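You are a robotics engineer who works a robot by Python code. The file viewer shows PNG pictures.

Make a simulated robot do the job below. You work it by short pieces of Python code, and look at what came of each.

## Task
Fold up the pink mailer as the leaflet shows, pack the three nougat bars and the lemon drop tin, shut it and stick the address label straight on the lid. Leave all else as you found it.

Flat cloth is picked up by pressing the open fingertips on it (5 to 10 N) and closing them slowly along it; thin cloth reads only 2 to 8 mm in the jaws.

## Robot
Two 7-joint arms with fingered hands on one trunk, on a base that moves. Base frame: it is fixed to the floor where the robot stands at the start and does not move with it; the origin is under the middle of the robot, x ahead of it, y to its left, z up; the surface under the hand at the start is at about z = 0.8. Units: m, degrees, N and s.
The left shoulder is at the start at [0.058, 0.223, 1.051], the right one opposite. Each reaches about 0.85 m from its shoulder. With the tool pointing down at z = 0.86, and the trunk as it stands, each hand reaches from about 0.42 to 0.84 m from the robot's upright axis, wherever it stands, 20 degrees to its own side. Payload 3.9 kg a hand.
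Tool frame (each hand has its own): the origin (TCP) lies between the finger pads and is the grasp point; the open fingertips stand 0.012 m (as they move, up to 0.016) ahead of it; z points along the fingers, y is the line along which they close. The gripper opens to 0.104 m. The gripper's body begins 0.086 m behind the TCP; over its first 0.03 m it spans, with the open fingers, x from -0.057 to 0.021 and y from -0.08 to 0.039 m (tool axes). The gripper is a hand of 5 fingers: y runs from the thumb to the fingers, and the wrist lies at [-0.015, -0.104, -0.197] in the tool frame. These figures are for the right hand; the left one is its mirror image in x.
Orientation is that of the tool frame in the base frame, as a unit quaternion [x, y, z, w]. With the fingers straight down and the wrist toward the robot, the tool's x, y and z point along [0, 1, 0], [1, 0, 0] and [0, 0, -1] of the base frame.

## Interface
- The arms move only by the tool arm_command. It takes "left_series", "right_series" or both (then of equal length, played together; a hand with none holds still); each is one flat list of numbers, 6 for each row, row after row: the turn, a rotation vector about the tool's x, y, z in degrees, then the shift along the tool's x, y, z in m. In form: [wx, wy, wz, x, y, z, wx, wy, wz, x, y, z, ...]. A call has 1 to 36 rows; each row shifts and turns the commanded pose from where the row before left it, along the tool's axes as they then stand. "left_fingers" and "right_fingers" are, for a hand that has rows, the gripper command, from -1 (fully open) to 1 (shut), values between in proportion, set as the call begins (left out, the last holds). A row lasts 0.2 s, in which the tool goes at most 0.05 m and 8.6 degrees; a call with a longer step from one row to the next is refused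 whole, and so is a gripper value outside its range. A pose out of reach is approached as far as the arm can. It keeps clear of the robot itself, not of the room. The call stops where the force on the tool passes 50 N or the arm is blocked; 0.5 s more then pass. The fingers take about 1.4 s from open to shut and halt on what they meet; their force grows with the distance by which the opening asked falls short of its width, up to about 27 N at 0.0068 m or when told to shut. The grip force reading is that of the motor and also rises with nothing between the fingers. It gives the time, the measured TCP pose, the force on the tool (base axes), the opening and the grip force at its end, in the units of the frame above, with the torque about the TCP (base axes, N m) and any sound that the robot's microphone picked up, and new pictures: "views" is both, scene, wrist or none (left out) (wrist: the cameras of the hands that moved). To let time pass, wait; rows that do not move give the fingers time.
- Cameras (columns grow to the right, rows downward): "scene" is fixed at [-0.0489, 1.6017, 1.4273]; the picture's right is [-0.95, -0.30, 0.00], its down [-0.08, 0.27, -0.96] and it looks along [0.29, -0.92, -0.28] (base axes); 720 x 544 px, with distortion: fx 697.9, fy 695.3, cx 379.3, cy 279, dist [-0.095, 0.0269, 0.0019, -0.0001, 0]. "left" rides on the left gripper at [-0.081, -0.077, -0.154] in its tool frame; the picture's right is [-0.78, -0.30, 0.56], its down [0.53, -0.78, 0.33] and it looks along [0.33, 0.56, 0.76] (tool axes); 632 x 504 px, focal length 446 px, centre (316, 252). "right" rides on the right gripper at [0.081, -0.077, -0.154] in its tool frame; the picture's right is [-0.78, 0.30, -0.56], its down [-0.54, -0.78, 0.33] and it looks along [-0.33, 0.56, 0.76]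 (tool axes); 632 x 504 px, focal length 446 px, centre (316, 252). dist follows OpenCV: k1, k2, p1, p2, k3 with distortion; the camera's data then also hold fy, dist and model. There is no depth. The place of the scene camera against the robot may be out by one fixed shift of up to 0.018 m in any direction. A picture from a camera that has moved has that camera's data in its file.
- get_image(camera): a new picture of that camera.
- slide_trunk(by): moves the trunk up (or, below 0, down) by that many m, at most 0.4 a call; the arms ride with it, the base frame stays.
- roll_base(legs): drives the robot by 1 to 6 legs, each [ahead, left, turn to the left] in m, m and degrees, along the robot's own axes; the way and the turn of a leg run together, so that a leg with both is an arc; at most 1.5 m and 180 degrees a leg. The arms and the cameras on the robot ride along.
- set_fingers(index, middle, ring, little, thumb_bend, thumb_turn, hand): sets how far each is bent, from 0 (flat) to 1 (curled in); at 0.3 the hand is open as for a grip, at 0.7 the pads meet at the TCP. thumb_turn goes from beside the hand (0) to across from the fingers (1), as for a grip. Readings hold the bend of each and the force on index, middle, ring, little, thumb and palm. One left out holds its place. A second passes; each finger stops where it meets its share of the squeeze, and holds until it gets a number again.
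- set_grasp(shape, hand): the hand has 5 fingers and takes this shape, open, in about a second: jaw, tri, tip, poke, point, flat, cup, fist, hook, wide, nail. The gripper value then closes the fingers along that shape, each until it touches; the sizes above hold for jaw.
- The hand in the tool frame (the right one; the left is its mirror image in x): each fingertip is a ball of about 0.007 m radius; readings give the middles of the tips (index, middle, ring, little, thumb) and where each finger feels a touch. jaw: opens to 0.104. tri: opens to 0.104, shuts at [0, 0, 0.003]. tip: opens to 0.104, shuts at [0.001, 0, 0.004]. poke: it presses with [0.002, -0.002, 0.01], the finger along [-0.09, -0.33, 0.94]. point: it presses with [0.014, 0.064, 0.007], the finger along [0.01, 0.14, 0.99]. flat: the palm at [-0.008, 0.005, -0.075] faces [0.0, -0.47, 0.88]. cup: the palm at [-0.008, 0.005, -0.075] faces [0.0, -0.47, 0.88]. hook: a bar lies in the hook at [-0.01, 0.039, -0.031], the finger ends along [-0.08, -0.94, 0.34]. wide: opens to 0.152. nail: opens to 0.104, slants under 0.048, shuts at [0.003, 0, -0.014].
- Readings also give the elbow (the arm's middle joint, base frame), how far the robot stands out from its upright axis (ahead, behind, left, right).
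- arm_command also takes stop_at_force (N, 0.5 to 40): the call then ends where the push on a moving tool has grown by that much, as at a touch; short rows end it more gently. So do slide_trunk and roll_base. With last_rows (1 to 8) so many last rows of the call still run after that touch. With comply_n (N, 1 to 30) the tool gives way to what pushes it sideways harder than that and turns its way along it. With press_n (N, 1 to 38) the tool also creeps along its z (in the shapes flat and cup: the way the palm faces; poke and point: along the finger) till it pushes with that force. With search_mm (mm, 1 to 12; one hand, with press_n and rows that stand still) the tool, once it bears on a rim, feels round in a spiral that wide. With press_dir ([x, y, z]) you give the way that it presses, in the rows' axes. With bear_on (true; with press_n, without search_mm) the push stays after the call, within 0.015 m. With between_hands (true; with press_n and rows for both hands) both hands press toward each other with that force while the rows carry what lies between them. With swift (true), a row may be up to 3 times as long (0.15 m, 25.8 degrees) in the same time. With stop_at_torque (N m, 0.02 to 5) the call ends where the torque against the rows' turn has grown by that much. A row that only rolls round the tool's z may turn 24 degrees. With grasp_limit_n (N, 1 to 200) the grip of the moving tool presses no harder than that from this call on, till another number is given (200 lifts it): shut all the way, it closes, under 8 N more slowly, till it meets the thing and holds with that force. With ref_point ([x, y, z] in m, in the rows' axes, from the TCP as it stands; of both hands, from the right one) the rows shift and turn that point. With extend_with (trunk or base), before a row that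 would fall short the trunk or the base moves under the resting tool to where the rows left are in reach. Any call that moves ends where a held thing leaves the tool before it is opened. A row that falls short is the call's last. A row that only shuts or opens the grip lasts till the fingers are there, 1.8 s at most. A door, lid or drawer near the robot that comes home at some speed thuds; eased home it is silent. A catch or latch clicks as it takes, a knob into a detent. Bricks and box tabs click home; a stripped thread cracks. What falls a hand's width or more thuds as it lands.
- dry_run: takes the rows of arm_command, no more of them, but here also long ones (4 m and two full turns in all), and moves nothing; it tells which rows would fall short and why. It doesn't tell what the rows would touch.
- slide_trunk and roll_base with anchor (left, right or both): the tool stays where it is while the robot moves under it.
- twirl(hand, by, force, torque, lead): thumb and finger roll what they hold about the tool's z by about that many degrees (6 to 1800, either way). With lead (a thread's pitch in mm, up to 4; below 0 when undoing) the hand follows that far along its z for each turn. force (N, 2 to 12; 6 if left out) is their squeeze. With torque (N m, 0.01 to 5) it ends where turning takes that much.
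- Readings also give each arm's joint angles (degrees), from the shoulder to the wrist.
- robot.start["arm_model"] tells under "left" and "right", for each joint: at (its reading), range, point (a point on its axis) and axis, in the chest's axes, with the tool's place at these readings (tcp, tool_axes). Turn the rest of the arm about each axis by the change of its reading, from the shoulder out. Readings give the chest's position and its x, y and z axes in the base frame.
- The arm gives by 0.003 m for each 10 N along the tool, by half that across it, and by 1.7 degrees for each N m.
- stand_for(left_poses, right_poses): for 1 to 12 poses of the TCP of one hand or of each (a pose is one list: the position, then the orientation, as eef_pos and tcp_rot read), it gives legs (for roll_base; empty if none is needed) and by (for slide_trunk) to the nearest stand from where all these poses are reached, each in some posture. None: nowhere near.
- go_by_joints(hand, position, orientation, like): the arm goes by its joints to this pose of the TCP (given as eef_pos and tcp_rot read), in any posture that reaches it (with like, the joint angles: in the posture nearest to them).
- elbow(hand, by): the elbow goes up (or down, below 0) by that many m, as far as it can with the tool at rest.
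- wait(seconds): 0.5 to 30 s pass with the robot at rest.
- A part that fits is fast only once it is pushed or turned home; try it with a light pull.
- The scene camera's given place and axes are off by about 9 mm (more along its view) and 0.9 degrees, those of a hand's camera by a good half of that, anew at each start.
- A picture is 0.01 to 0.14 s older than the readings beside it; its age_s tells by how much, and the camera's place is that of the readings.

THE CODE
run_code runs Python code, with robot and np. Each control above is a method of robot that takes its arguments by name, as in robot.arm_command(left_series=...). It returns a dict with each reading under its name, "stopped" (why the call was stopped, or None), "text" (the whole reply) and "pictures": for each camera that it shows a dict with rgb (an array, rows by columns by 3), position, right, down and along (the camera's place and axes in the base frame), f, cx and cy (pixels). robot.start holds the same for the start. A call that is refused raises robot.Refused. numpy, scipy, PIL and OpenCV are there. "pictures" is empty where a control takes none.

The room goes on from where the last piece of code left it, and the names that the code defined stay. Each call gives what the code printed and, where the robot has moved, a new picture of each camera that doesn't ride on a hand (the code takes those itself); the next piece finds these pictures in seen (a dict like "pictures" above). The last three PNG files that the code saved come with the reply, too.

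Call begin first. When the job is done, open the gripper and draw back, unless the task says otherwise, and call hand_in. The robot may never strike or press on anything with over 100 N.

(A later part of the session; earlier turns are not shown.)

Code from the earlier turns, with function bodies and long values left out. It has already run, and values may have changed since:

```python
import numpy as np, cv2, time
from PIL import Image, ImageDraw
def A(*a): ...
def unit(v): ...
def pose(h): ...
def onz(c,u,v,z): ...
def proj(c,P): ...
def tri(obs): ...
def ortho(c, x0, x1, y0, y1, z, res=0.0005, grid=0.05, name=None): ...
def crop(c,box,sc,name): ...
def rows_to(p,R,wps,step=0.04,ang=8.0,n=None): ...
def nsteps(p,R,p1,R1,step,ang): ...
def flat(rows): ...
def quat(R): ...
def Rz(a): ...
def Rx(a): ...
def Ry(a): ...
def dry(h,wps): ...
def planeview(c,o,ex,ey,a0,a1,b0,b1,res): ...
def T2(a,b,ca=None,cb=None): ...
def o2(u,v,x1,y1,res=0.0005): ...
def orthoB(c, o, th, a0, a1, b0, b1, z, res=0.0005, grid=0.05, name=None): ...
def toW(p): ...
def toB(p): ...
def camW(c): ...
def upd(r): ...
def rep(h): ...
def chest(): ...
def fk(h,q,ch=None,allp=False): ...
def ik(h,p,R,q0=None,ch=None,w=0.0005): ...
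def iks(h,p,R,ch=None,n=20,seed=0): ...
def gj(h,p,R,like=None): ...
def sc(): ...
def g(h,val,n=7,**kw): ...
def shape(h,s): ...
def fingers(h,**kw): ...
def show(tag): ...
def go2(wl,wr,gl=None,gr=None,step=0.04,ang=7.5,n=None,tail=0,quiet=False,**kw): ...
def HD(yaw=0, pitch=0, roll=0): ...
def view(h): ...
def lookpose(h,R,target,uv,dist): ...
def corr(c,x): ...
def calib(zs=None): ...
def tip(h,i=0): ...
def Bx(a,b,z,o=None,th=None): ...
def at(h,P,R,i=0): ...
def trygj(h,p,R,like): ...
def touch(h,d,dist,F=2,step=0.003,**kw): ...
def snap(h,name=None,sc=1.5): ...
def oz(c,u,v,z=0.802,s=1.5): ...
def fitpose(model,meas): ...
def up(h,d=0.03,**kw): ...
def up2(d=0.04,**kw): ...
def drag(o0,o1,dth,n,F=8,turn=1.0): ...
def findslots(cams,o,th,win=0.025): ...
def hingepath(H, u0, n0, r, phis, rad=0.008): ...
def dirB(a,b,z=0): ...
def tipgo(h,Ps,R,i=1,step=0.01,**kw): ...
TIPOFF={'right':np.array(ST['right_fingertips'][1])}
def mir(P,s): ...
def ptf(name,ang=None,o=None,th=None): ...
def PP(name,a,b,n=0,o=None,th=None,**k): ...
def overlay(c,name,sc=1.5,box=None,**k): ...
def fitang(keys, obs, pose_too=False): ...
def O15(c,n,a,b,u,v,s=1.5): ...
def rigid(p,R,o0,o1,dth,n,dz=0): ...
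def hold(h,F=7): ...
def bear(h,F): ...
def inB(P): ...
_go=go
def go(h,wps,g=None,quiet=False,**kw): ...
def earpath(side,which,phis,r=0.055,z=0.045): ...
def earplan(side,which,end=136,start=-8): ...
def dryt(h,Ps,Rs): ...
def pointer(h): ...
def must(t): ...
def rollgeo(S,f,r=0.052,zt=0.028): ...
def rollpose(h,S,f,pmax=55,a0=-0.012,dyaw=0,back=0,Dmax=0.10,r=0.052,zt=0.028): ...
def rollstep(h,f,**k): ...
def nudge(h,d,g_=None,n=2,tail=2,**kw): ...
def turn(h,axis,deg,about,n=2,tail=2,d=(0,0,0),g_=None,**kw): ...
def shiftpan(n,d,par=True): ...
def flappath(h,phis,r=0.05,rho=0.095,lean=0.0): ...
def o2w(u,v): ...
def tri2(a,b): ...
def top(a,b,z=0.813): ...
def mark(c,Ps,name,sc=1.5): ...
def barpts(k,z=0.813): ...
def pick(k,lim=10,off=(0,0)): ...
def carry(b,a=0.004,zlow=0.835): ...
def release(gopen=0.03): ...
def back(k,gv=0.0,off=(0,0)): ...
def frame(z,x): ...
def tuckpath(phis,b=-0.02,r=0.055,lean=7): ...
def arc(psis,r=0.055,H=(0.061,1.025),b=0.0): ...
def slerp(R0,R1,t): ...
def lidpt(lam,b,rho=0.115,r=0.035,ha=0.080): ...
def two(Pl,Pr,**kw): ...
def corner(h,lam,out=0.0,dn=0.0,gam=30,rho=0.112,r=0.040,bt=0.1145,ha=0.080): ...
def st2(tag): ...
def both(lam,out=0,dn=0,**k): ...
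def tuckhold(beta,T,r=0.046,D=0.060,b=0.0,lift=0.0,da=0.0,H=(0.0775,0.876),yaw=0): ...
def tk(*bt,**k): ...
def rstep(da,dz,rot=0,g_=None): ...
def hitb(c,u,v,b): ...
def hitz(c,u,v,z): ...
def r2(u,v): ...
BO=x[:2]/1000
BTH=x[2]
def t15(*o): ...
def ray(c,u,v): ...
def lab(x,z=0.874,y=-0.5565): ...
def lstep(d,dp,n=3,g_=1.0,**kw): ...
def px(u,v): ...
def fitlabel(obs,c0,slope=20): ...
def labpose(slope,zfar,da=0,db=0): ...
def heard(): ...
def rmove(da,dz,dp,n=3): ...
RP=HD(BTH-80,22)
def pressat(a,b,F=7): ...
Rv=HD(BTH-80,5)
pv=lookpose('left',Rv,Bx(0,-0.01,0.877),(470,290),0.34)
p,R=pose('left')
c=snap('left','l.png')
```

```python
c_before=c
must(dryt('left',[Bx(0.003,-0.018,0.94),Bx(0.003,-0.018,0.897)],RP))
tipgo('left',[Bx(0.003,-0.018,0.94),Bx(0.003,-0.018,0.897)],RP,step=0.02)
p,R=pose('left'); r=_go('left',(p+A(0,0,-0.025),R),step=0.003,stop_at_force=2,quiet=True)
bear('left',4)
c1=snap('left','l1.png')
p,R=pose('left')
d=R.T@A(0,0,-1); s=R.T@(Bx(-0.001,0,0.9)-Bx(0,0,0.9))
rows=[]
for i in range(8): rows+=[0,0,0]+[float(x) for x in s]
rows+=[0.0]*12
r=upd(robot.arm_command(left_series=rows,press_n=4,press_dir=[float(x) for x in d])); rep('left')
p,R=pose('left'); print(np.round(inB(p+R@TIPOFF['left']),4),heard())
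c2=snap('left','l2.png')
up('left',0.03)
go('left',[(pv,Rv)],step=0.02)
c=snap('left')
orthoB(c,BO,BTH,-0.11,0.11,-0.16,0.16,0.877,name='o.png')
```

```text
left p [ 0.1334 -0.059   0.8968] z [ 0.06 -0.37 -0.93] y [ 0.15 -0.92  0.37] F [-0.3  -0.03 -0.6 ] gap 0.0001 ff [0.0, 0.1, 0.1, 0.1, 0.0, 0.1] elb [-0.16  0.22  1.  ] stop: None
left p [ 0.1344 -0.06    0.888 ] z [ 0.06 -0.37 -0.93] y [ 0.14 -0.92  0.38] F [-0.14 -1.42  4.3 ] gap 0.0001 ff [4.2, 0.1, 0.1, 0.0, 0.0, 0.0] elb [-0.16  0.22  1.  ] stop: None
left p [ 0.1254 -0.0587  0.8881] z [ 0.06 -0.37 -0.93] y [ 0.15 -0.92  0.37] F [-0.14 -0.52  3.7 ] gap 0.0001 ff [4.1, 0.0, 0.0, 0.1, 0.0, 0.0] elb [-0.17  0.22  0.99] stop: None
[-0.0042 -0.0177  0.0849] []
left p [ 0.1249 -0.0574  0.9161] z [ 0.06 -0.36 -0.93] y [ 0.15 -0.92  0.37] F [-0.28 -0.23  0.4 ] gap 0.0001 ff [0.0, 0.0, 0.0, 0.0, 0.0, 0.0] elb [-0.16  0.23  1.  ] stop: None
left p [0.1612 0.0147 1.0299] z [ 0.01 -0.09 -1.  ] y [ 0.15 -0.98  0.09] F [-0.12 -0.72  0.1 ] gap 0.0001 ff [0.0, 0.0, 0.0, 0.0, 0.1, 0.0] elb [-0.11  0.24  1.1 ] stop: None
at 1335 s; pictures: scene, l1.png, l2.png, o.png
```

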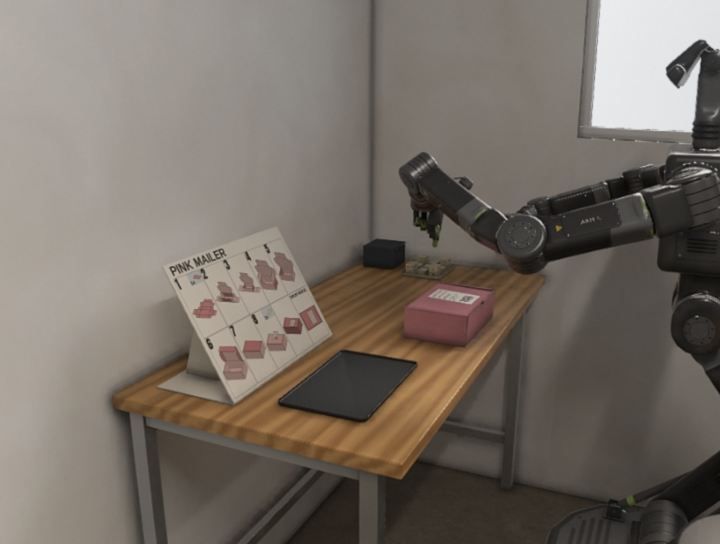

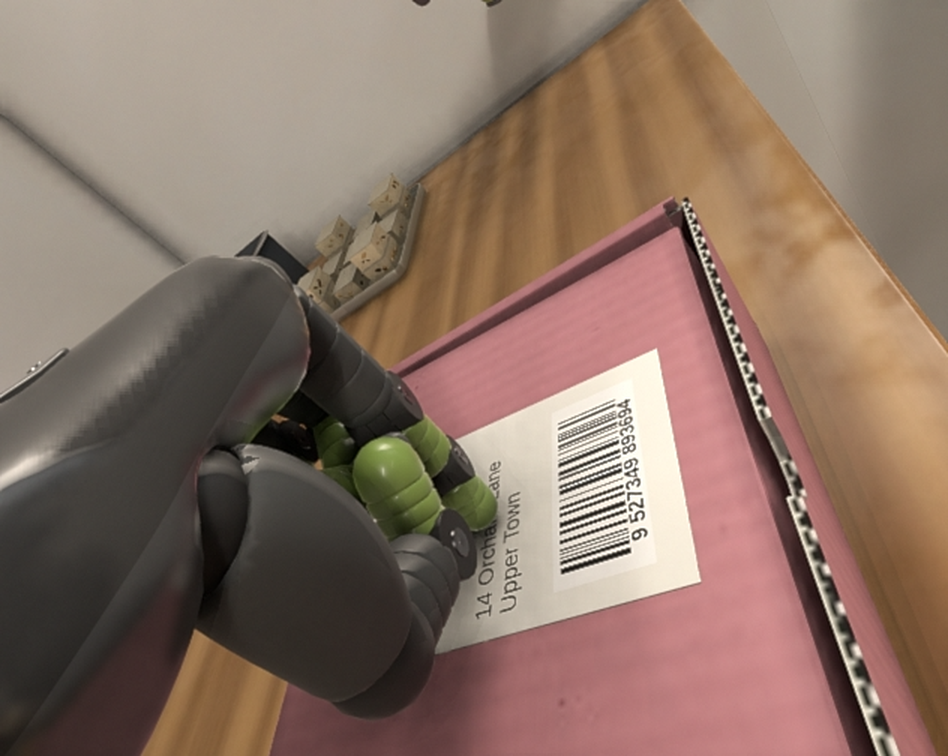

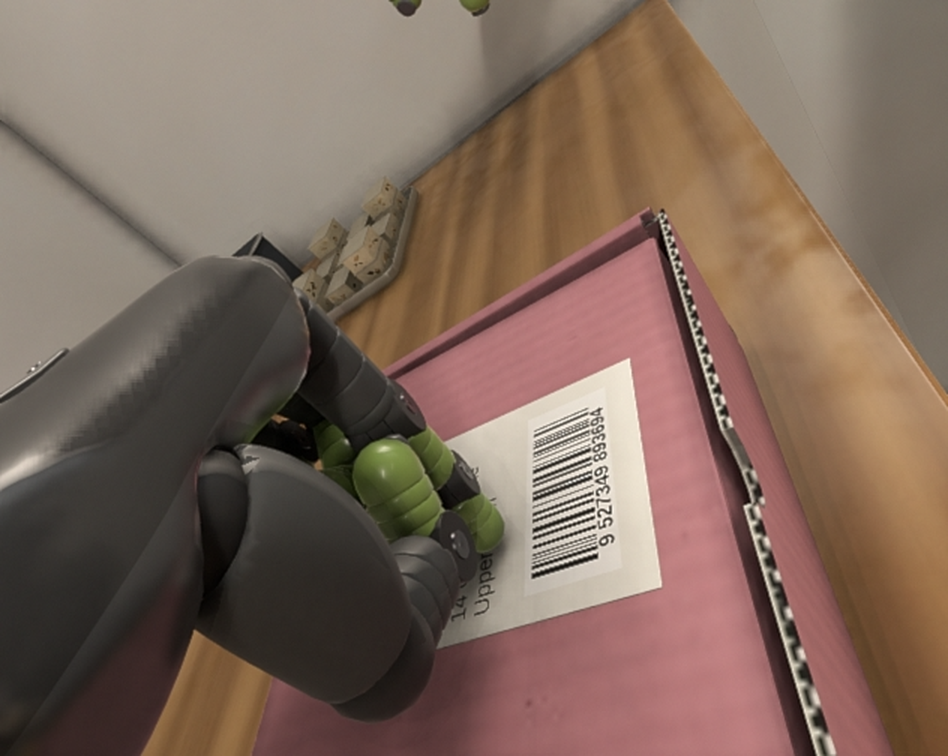

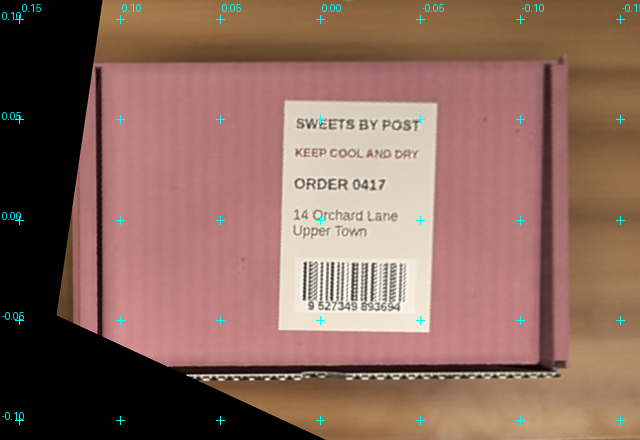

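```python
def rub(a,b,da,db,F=6,n=8):
    must(dryt('left',[Bx(a,b,0.897),Bx(a,b,0.883),Bx(a+da,b+db,0.883)],RP))
    tipgo('left',[Bx(a,b,0.897)],RP,step=0.015,quiet=True)
    p,R=pose('left'); r=_go('left',(p+A(0,0,-0.025),R),step=0.003,stop_at_force=2,quiet=True)
    bear('left',F)
    p,R=pose('left')
    d=R.T@A(0,0,-1); s=R.T@(Bx(da/n,db/n,0.9)-Bx(0,0,0.9))
    rows=[]
    for i in range(n): rows+=[0,0,0]+[float(x) for x in s]
    r=upd(robot.arm_command(left_series=rows,press_n=F,press_dir=[float(x) for x in d])); rep('left')
    p,R=pose('left'); print(np.round(inB(p+R@TIPOFF['left']),4),heard())
    c2=snap('left','l2.png')
    up('left',0.02,quiet=True)
tipgo('left',[Bx(0.02,-0.018,0.94)],RP,step=0.02,quiet=True)
rub(0.02,-0.018,-0.015,0,F=7)
go('left',[(pv,Rv)],step=0.02)
c=snap('left')
orthoB(c,BO,BTH,-0.11,0.11,-0.16,0.16,0.877,name='o.png')
```

```text
left p [ 0.1497 -0.0592  0.888 ] z [ 0.06 -0.37 -0.93] y [ 0.15 -0.91  0.38] F [ 1.23 -0.17  7.6 ] gap 0.0001 ff [7.4, 0.1, 0.1, 0.0, 0.0, 0.0] elb [-0.15  0.21  1.01] stop: None
left p [ 0.1363 -0.0592  0.8881] z [ 0.06 -0.37 -0.93] y [ 0.15 -0.91  0.38] F [ 2.22 -0.96  6.7 ] gap 0.0001 ff [6.2, 0.2, 0.0, 0.0, 0.1, 0.1] elb [-0.16  0.21  0.99] stop: None
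[ 0.0067 -0.018   0.0849] []
left p [0.1624 0.0166 1.0339] z [ 0.01 -0.08 -1.  ] y [ 0.15 -0.98  0.09] F [ 0.54 -0.34  0.3 ] gap 0.0001 ff [0.1, 0.0, 0.0, 0.1, 0.1, 0.1] elb [-0.1   0.23  1.1 ] stop: None
at 1346 s; pictures: scene, l2.png, o.png
```

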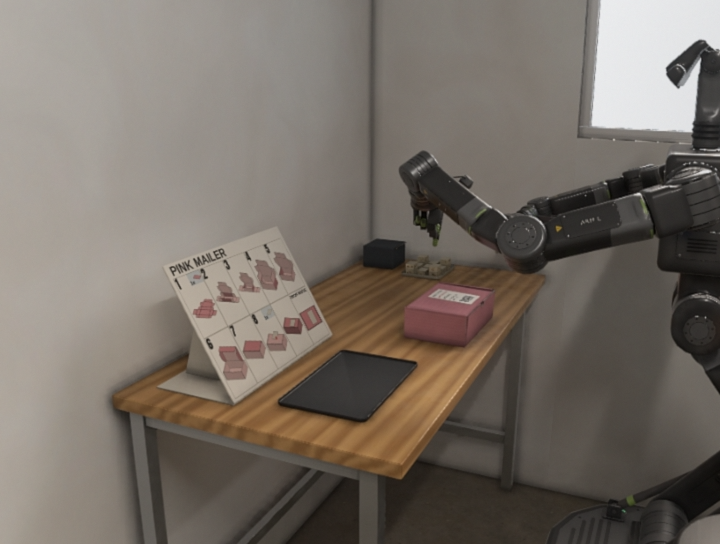

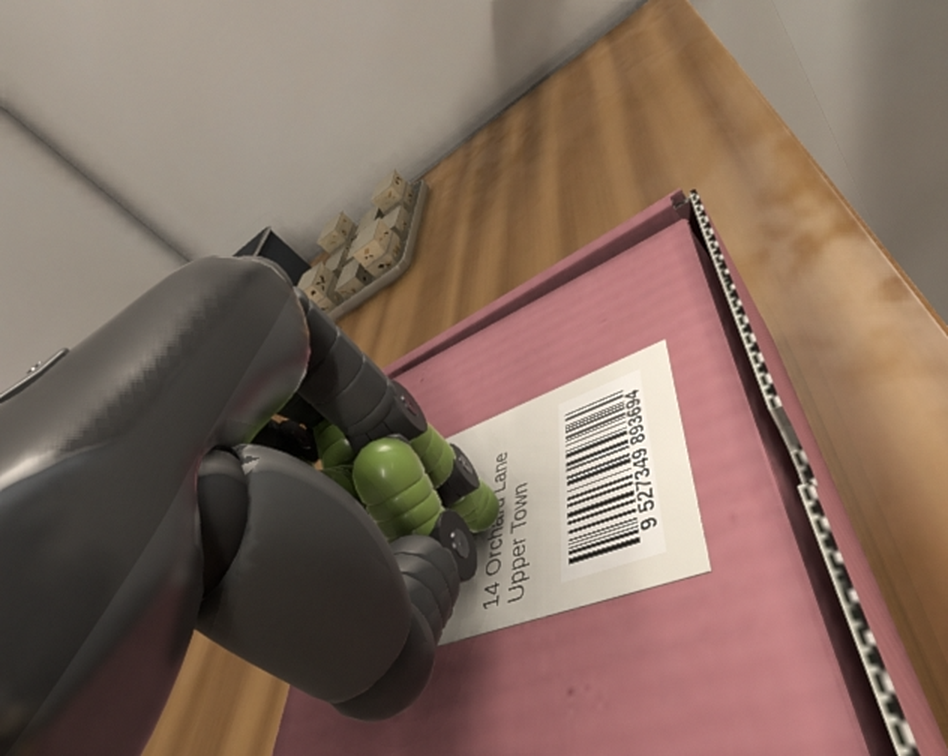

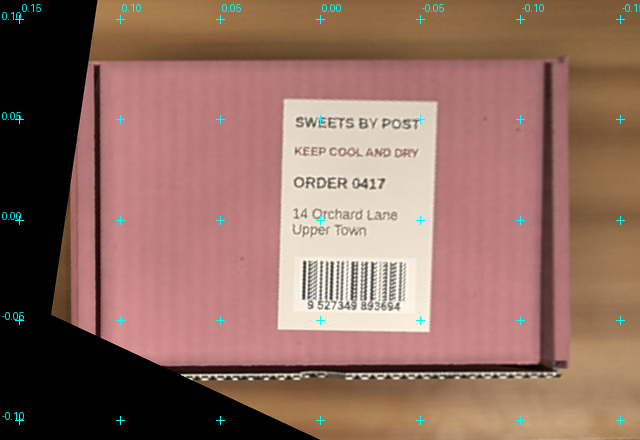

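```python
tipgo('left',[Bx(0.05,-0.018,0.94)],RP,step=0.02,quiet=True)
for b in (-0.018,0.008,-0.044):
    rub(0.051,b,-0.098,0,F=6,n=25)
go('left',[(pv,Rv)],step=0.02)
c=snap('left','l.png')
orthoB(c,BO,BTH,-0.11,0.11,-0.16,0.16,0.877,name='o.png')
```

```text
left p [ 0.1801 -0.0593  0.8887] z [ 0.06 -0.37 -0.93] y [ 0.14 -0.91  0.38] F [0.92 0.81 3.5 ] gap 0.0001 ff [4.7, 0.0, 0.1, 0.0, 0.0, 0.1] elb [-0.13  0.18  1.04] stop: None
left p [ 0.0818 -0.0566  0.8857] z [ 0.06 -0.37 -0.93] y [ 0.15 -0.91  0.38] F [1.2  0.94 4.7 ] gap 0.0001 ff [4.9, 0.1, 0.1, 0.1, 0.0, 0.1] elb [-0.2   0.23  0.96] stop: None
[-0.0478 -0.0165  0.0825] []
left p [ 0.1812 -0.0353  0.889 ] z [ 0.06 -0.38 -0.92] y [ 0.13 -0.91  0.38] F [ 0.22 -0.18  6.  ] gap 0.0001 ff [5.0, 0.0, 0.0, 0.0, 0.0, 0.1] elb [-0.13  0.2   1.04] stop: None
left p [ 0.0844 -0.0316  0.8864] z [ 0.07 -0.38 -0.92] y [ 0.14 -0.91  0.38] F [1.52 0.77 6.1 ] gap 0.0001 ff [6.5, 0.0, 0.1, 0.0, 0.0, 0.1] elb [-0.2   0.25  0.96] stop: None
[-0.0457  0.0085  0.0832] []
left p [ 0.181  -0.0875  0.8895] z [ 0.06 -0.38 -0.92] y [ 0.14 -0.91  0.38] F [-0.08  0.7   5.8 ] gap 0.0001 ff [6.6, 0.0, 0.0, 0.0, 0.0, 0.0] elb [-0.12  0.17  1.04] stop: None
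left p [ 0.0825 -0.0864  0.8858] z [ 0.07 -0.38 -0.92] y [ 0.14 -0.91  0.38] F [ 2.19 -1.57  4.8 ] gap 0.0001 ff [5.3, 0.0, 0.0, 0.0, 0.0, 0.0] elb [-0.19  0.22  0.96] stop: None
[-0.0465 -0.0463  0.0826] []
left p [0.1618 0.0126 1.0326] z [ 0.01 -0.09 -1.  ] y [ 0.15 -0.98  0.09] F [-0.45 -0.45  0.7 ] gap 0.0001 ff [0.0, 0.1, 0.1, 0.0, 0.0, 0.0] elb [-0.1   0.24  1.11] stop: None
at 1383 s; pictures: scene, l2.png, l.png, o.png
```

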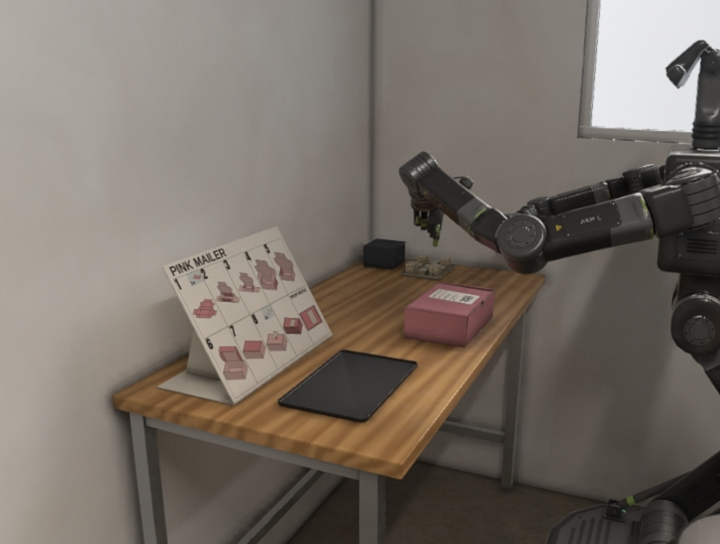

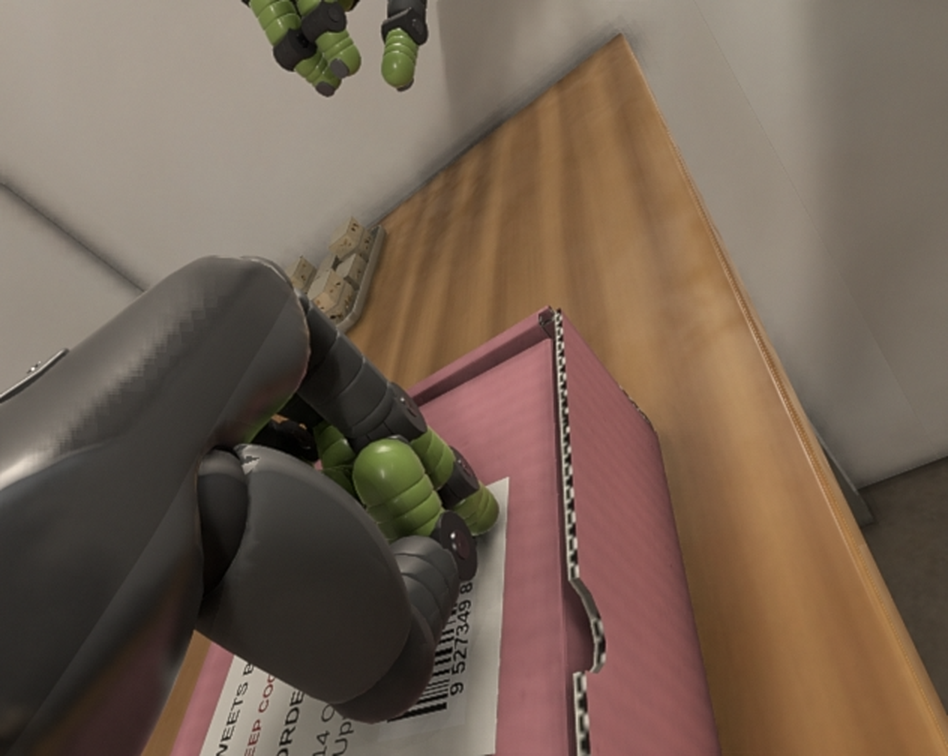

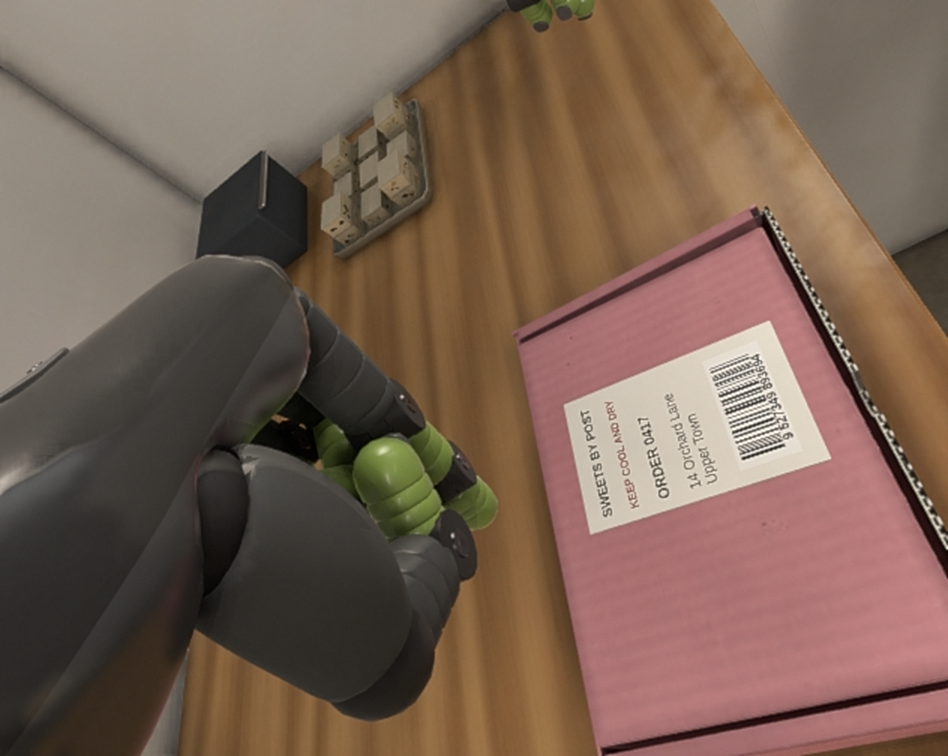

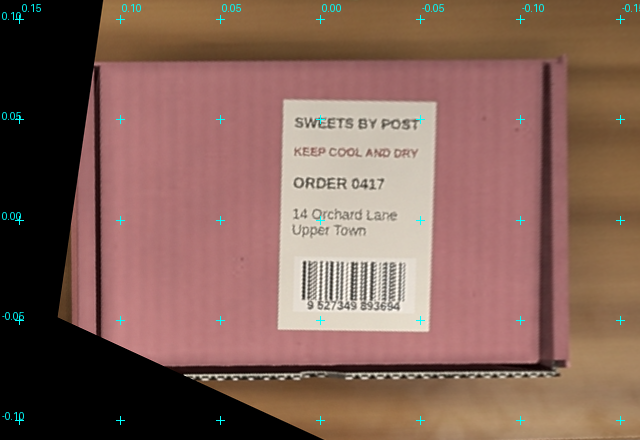

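```python
p,R=pose('left'); pt=A(0.17,0.14,1.08)
must(dry('left',[(pt,HD(BTH-60,10))]))
go('left',[(pt,HD(BTH-60,10))],step=0.02)
shape('left','jaw'); g('left',-1,3)
p,R=pose('right'); pr=p+A(0.02,0,0.08)
print(dry('right',[(pr,R)]).split('\n')[0])
must(dry('right',[(pr,R)]))
go('right',[(pr,R)],step=0.02)
shape('right','jaw'); g('right',-1,3)
upd(robot.wait(seconds=5)); rep('left'); rep('right'); print(heard())
cl=snap('left','l.png'); cr=snap('right','r.png')
```

```text
left p [0.1697 0.1427 1.0796] z [ 0.08 -0.15 -0.99] y [ 0.47 -0.86  0.17] F [ 0.39 -0.76  0.5 ] gap 0.0001 ff [0.1, 0.1, 0.0, 0.0, 0.0, 0.0] elb [-0.14  0.33  1.1 ] stop: None
every row is in reach
right p [ 0.1064 -0.2998  1.0391] z [ 0.28  0.58 -0.77] y [0.34 0.69 0.64] F [-0.47  0.65 -0.3 ] gap 0.0213 ff [0.0, 0.1, 0.0, 0.0, 0.0, 0.0] elb [-0.27 -0.57  1.17] stop: None
left p [0.1697 0.1424 1.0797] z [ 0.08 -0.15 -0.99] y [ 0.47 -0.86  0.17] F [ 0.12 -0.19 -0.4 ] gap 0.0987 ff [0.0, 0.1, 0.1, 0.1, 0.0, 0.0] elb [-0.14  0.33  1.1 ] stop: None
right p [ 0.1063 -0.2999  1.0391] z [ 0.28  0.58 -0.77] y [0.34 0.69 0.64] F [ 0.97 -0.6  -0.3 ] gap 0.0968 ff [0.0, 0.0, 0.1, 0.0, 0.1, 0.1] elb [-0.27 -0.57  1.17] stop: None
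[]
at 1397 s; pictures: scene, l.png, r.png
```

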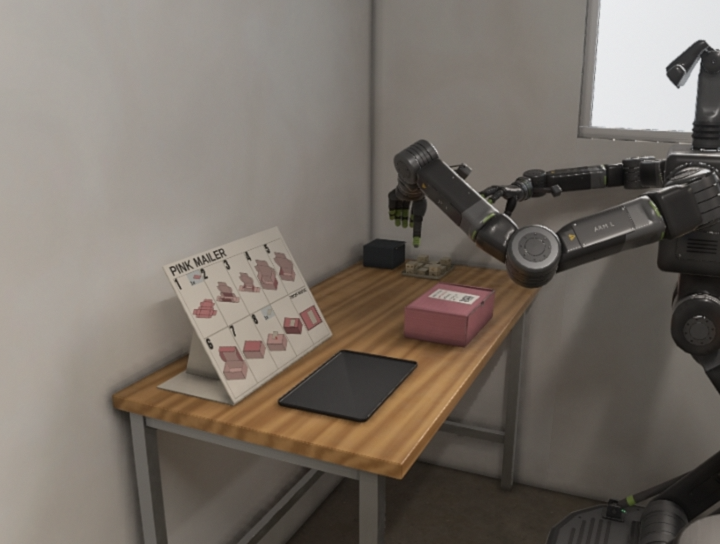

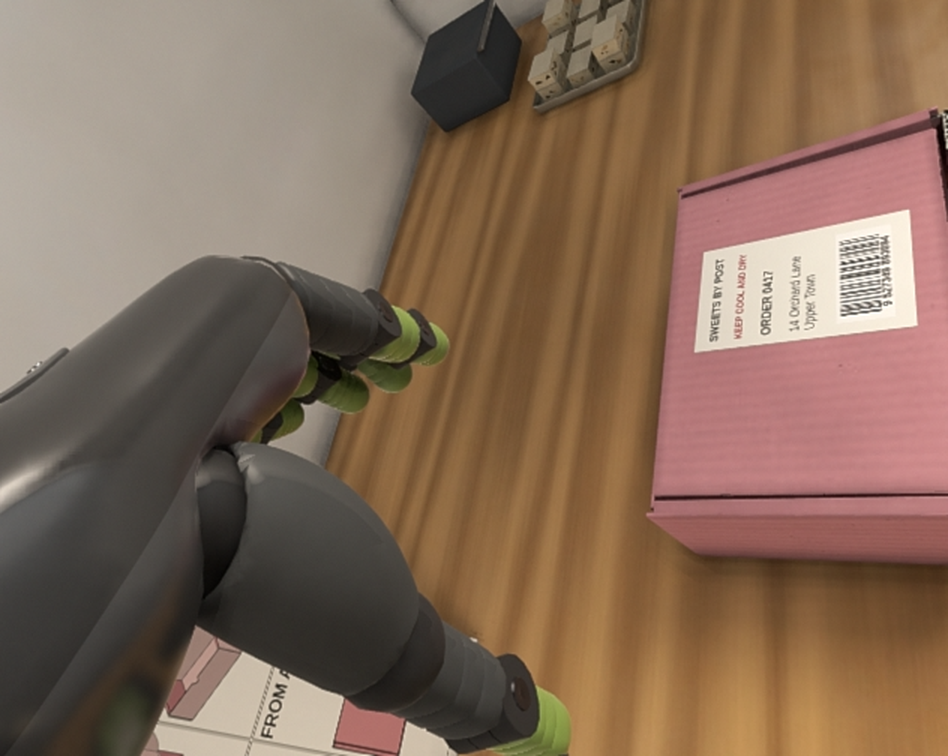

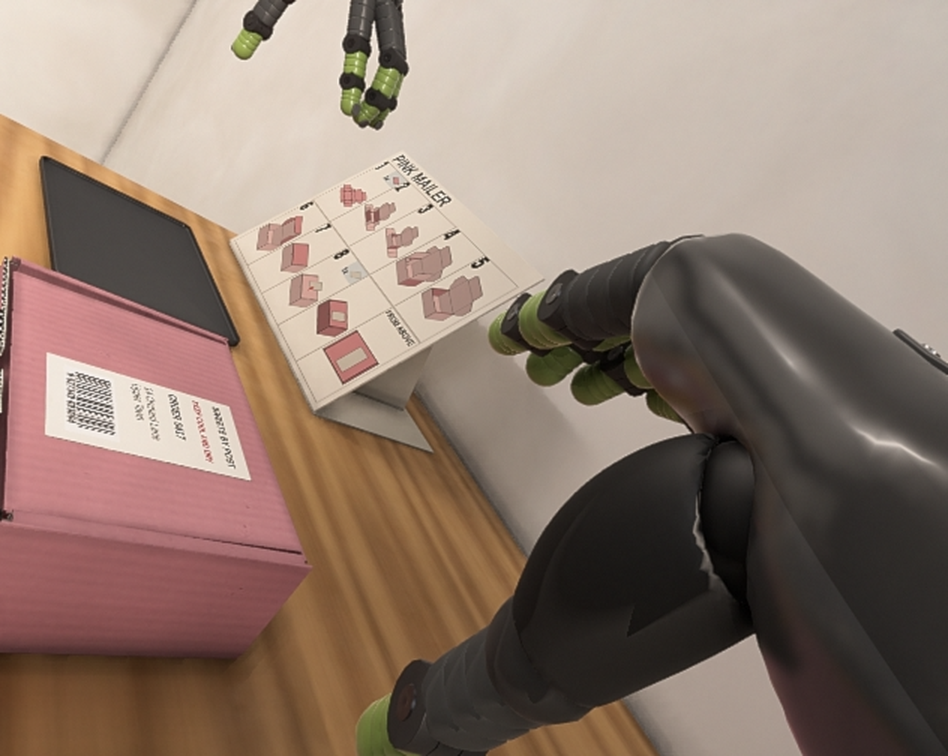

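```python
a=robot.start['pictures']['scene']['rgb']; b=robot.get_image(camera='scene')['pictures']['scene']['rgb']
cr_=lambda I: np.array(Image.fromarray(I[200:500,90:580]).resize((980,600),Image.LANCZOS))
Image.fromarray(np.vstack([cr_(a),cr_(b)])).save('cmp.png')
```

```text
at 1399 s; pictures: cmp.png
```

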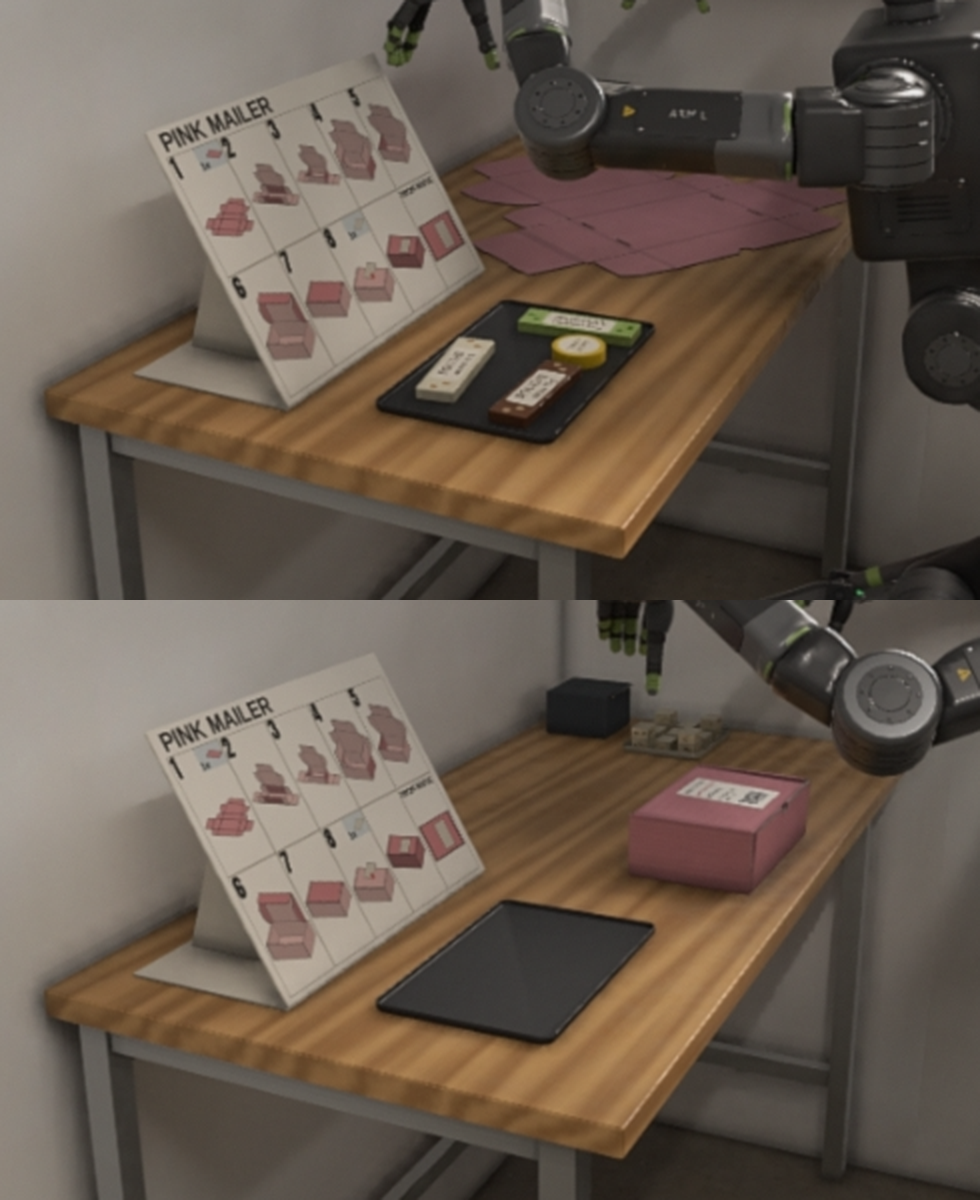

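Request:
hand_in()

```text
Handed in.
```

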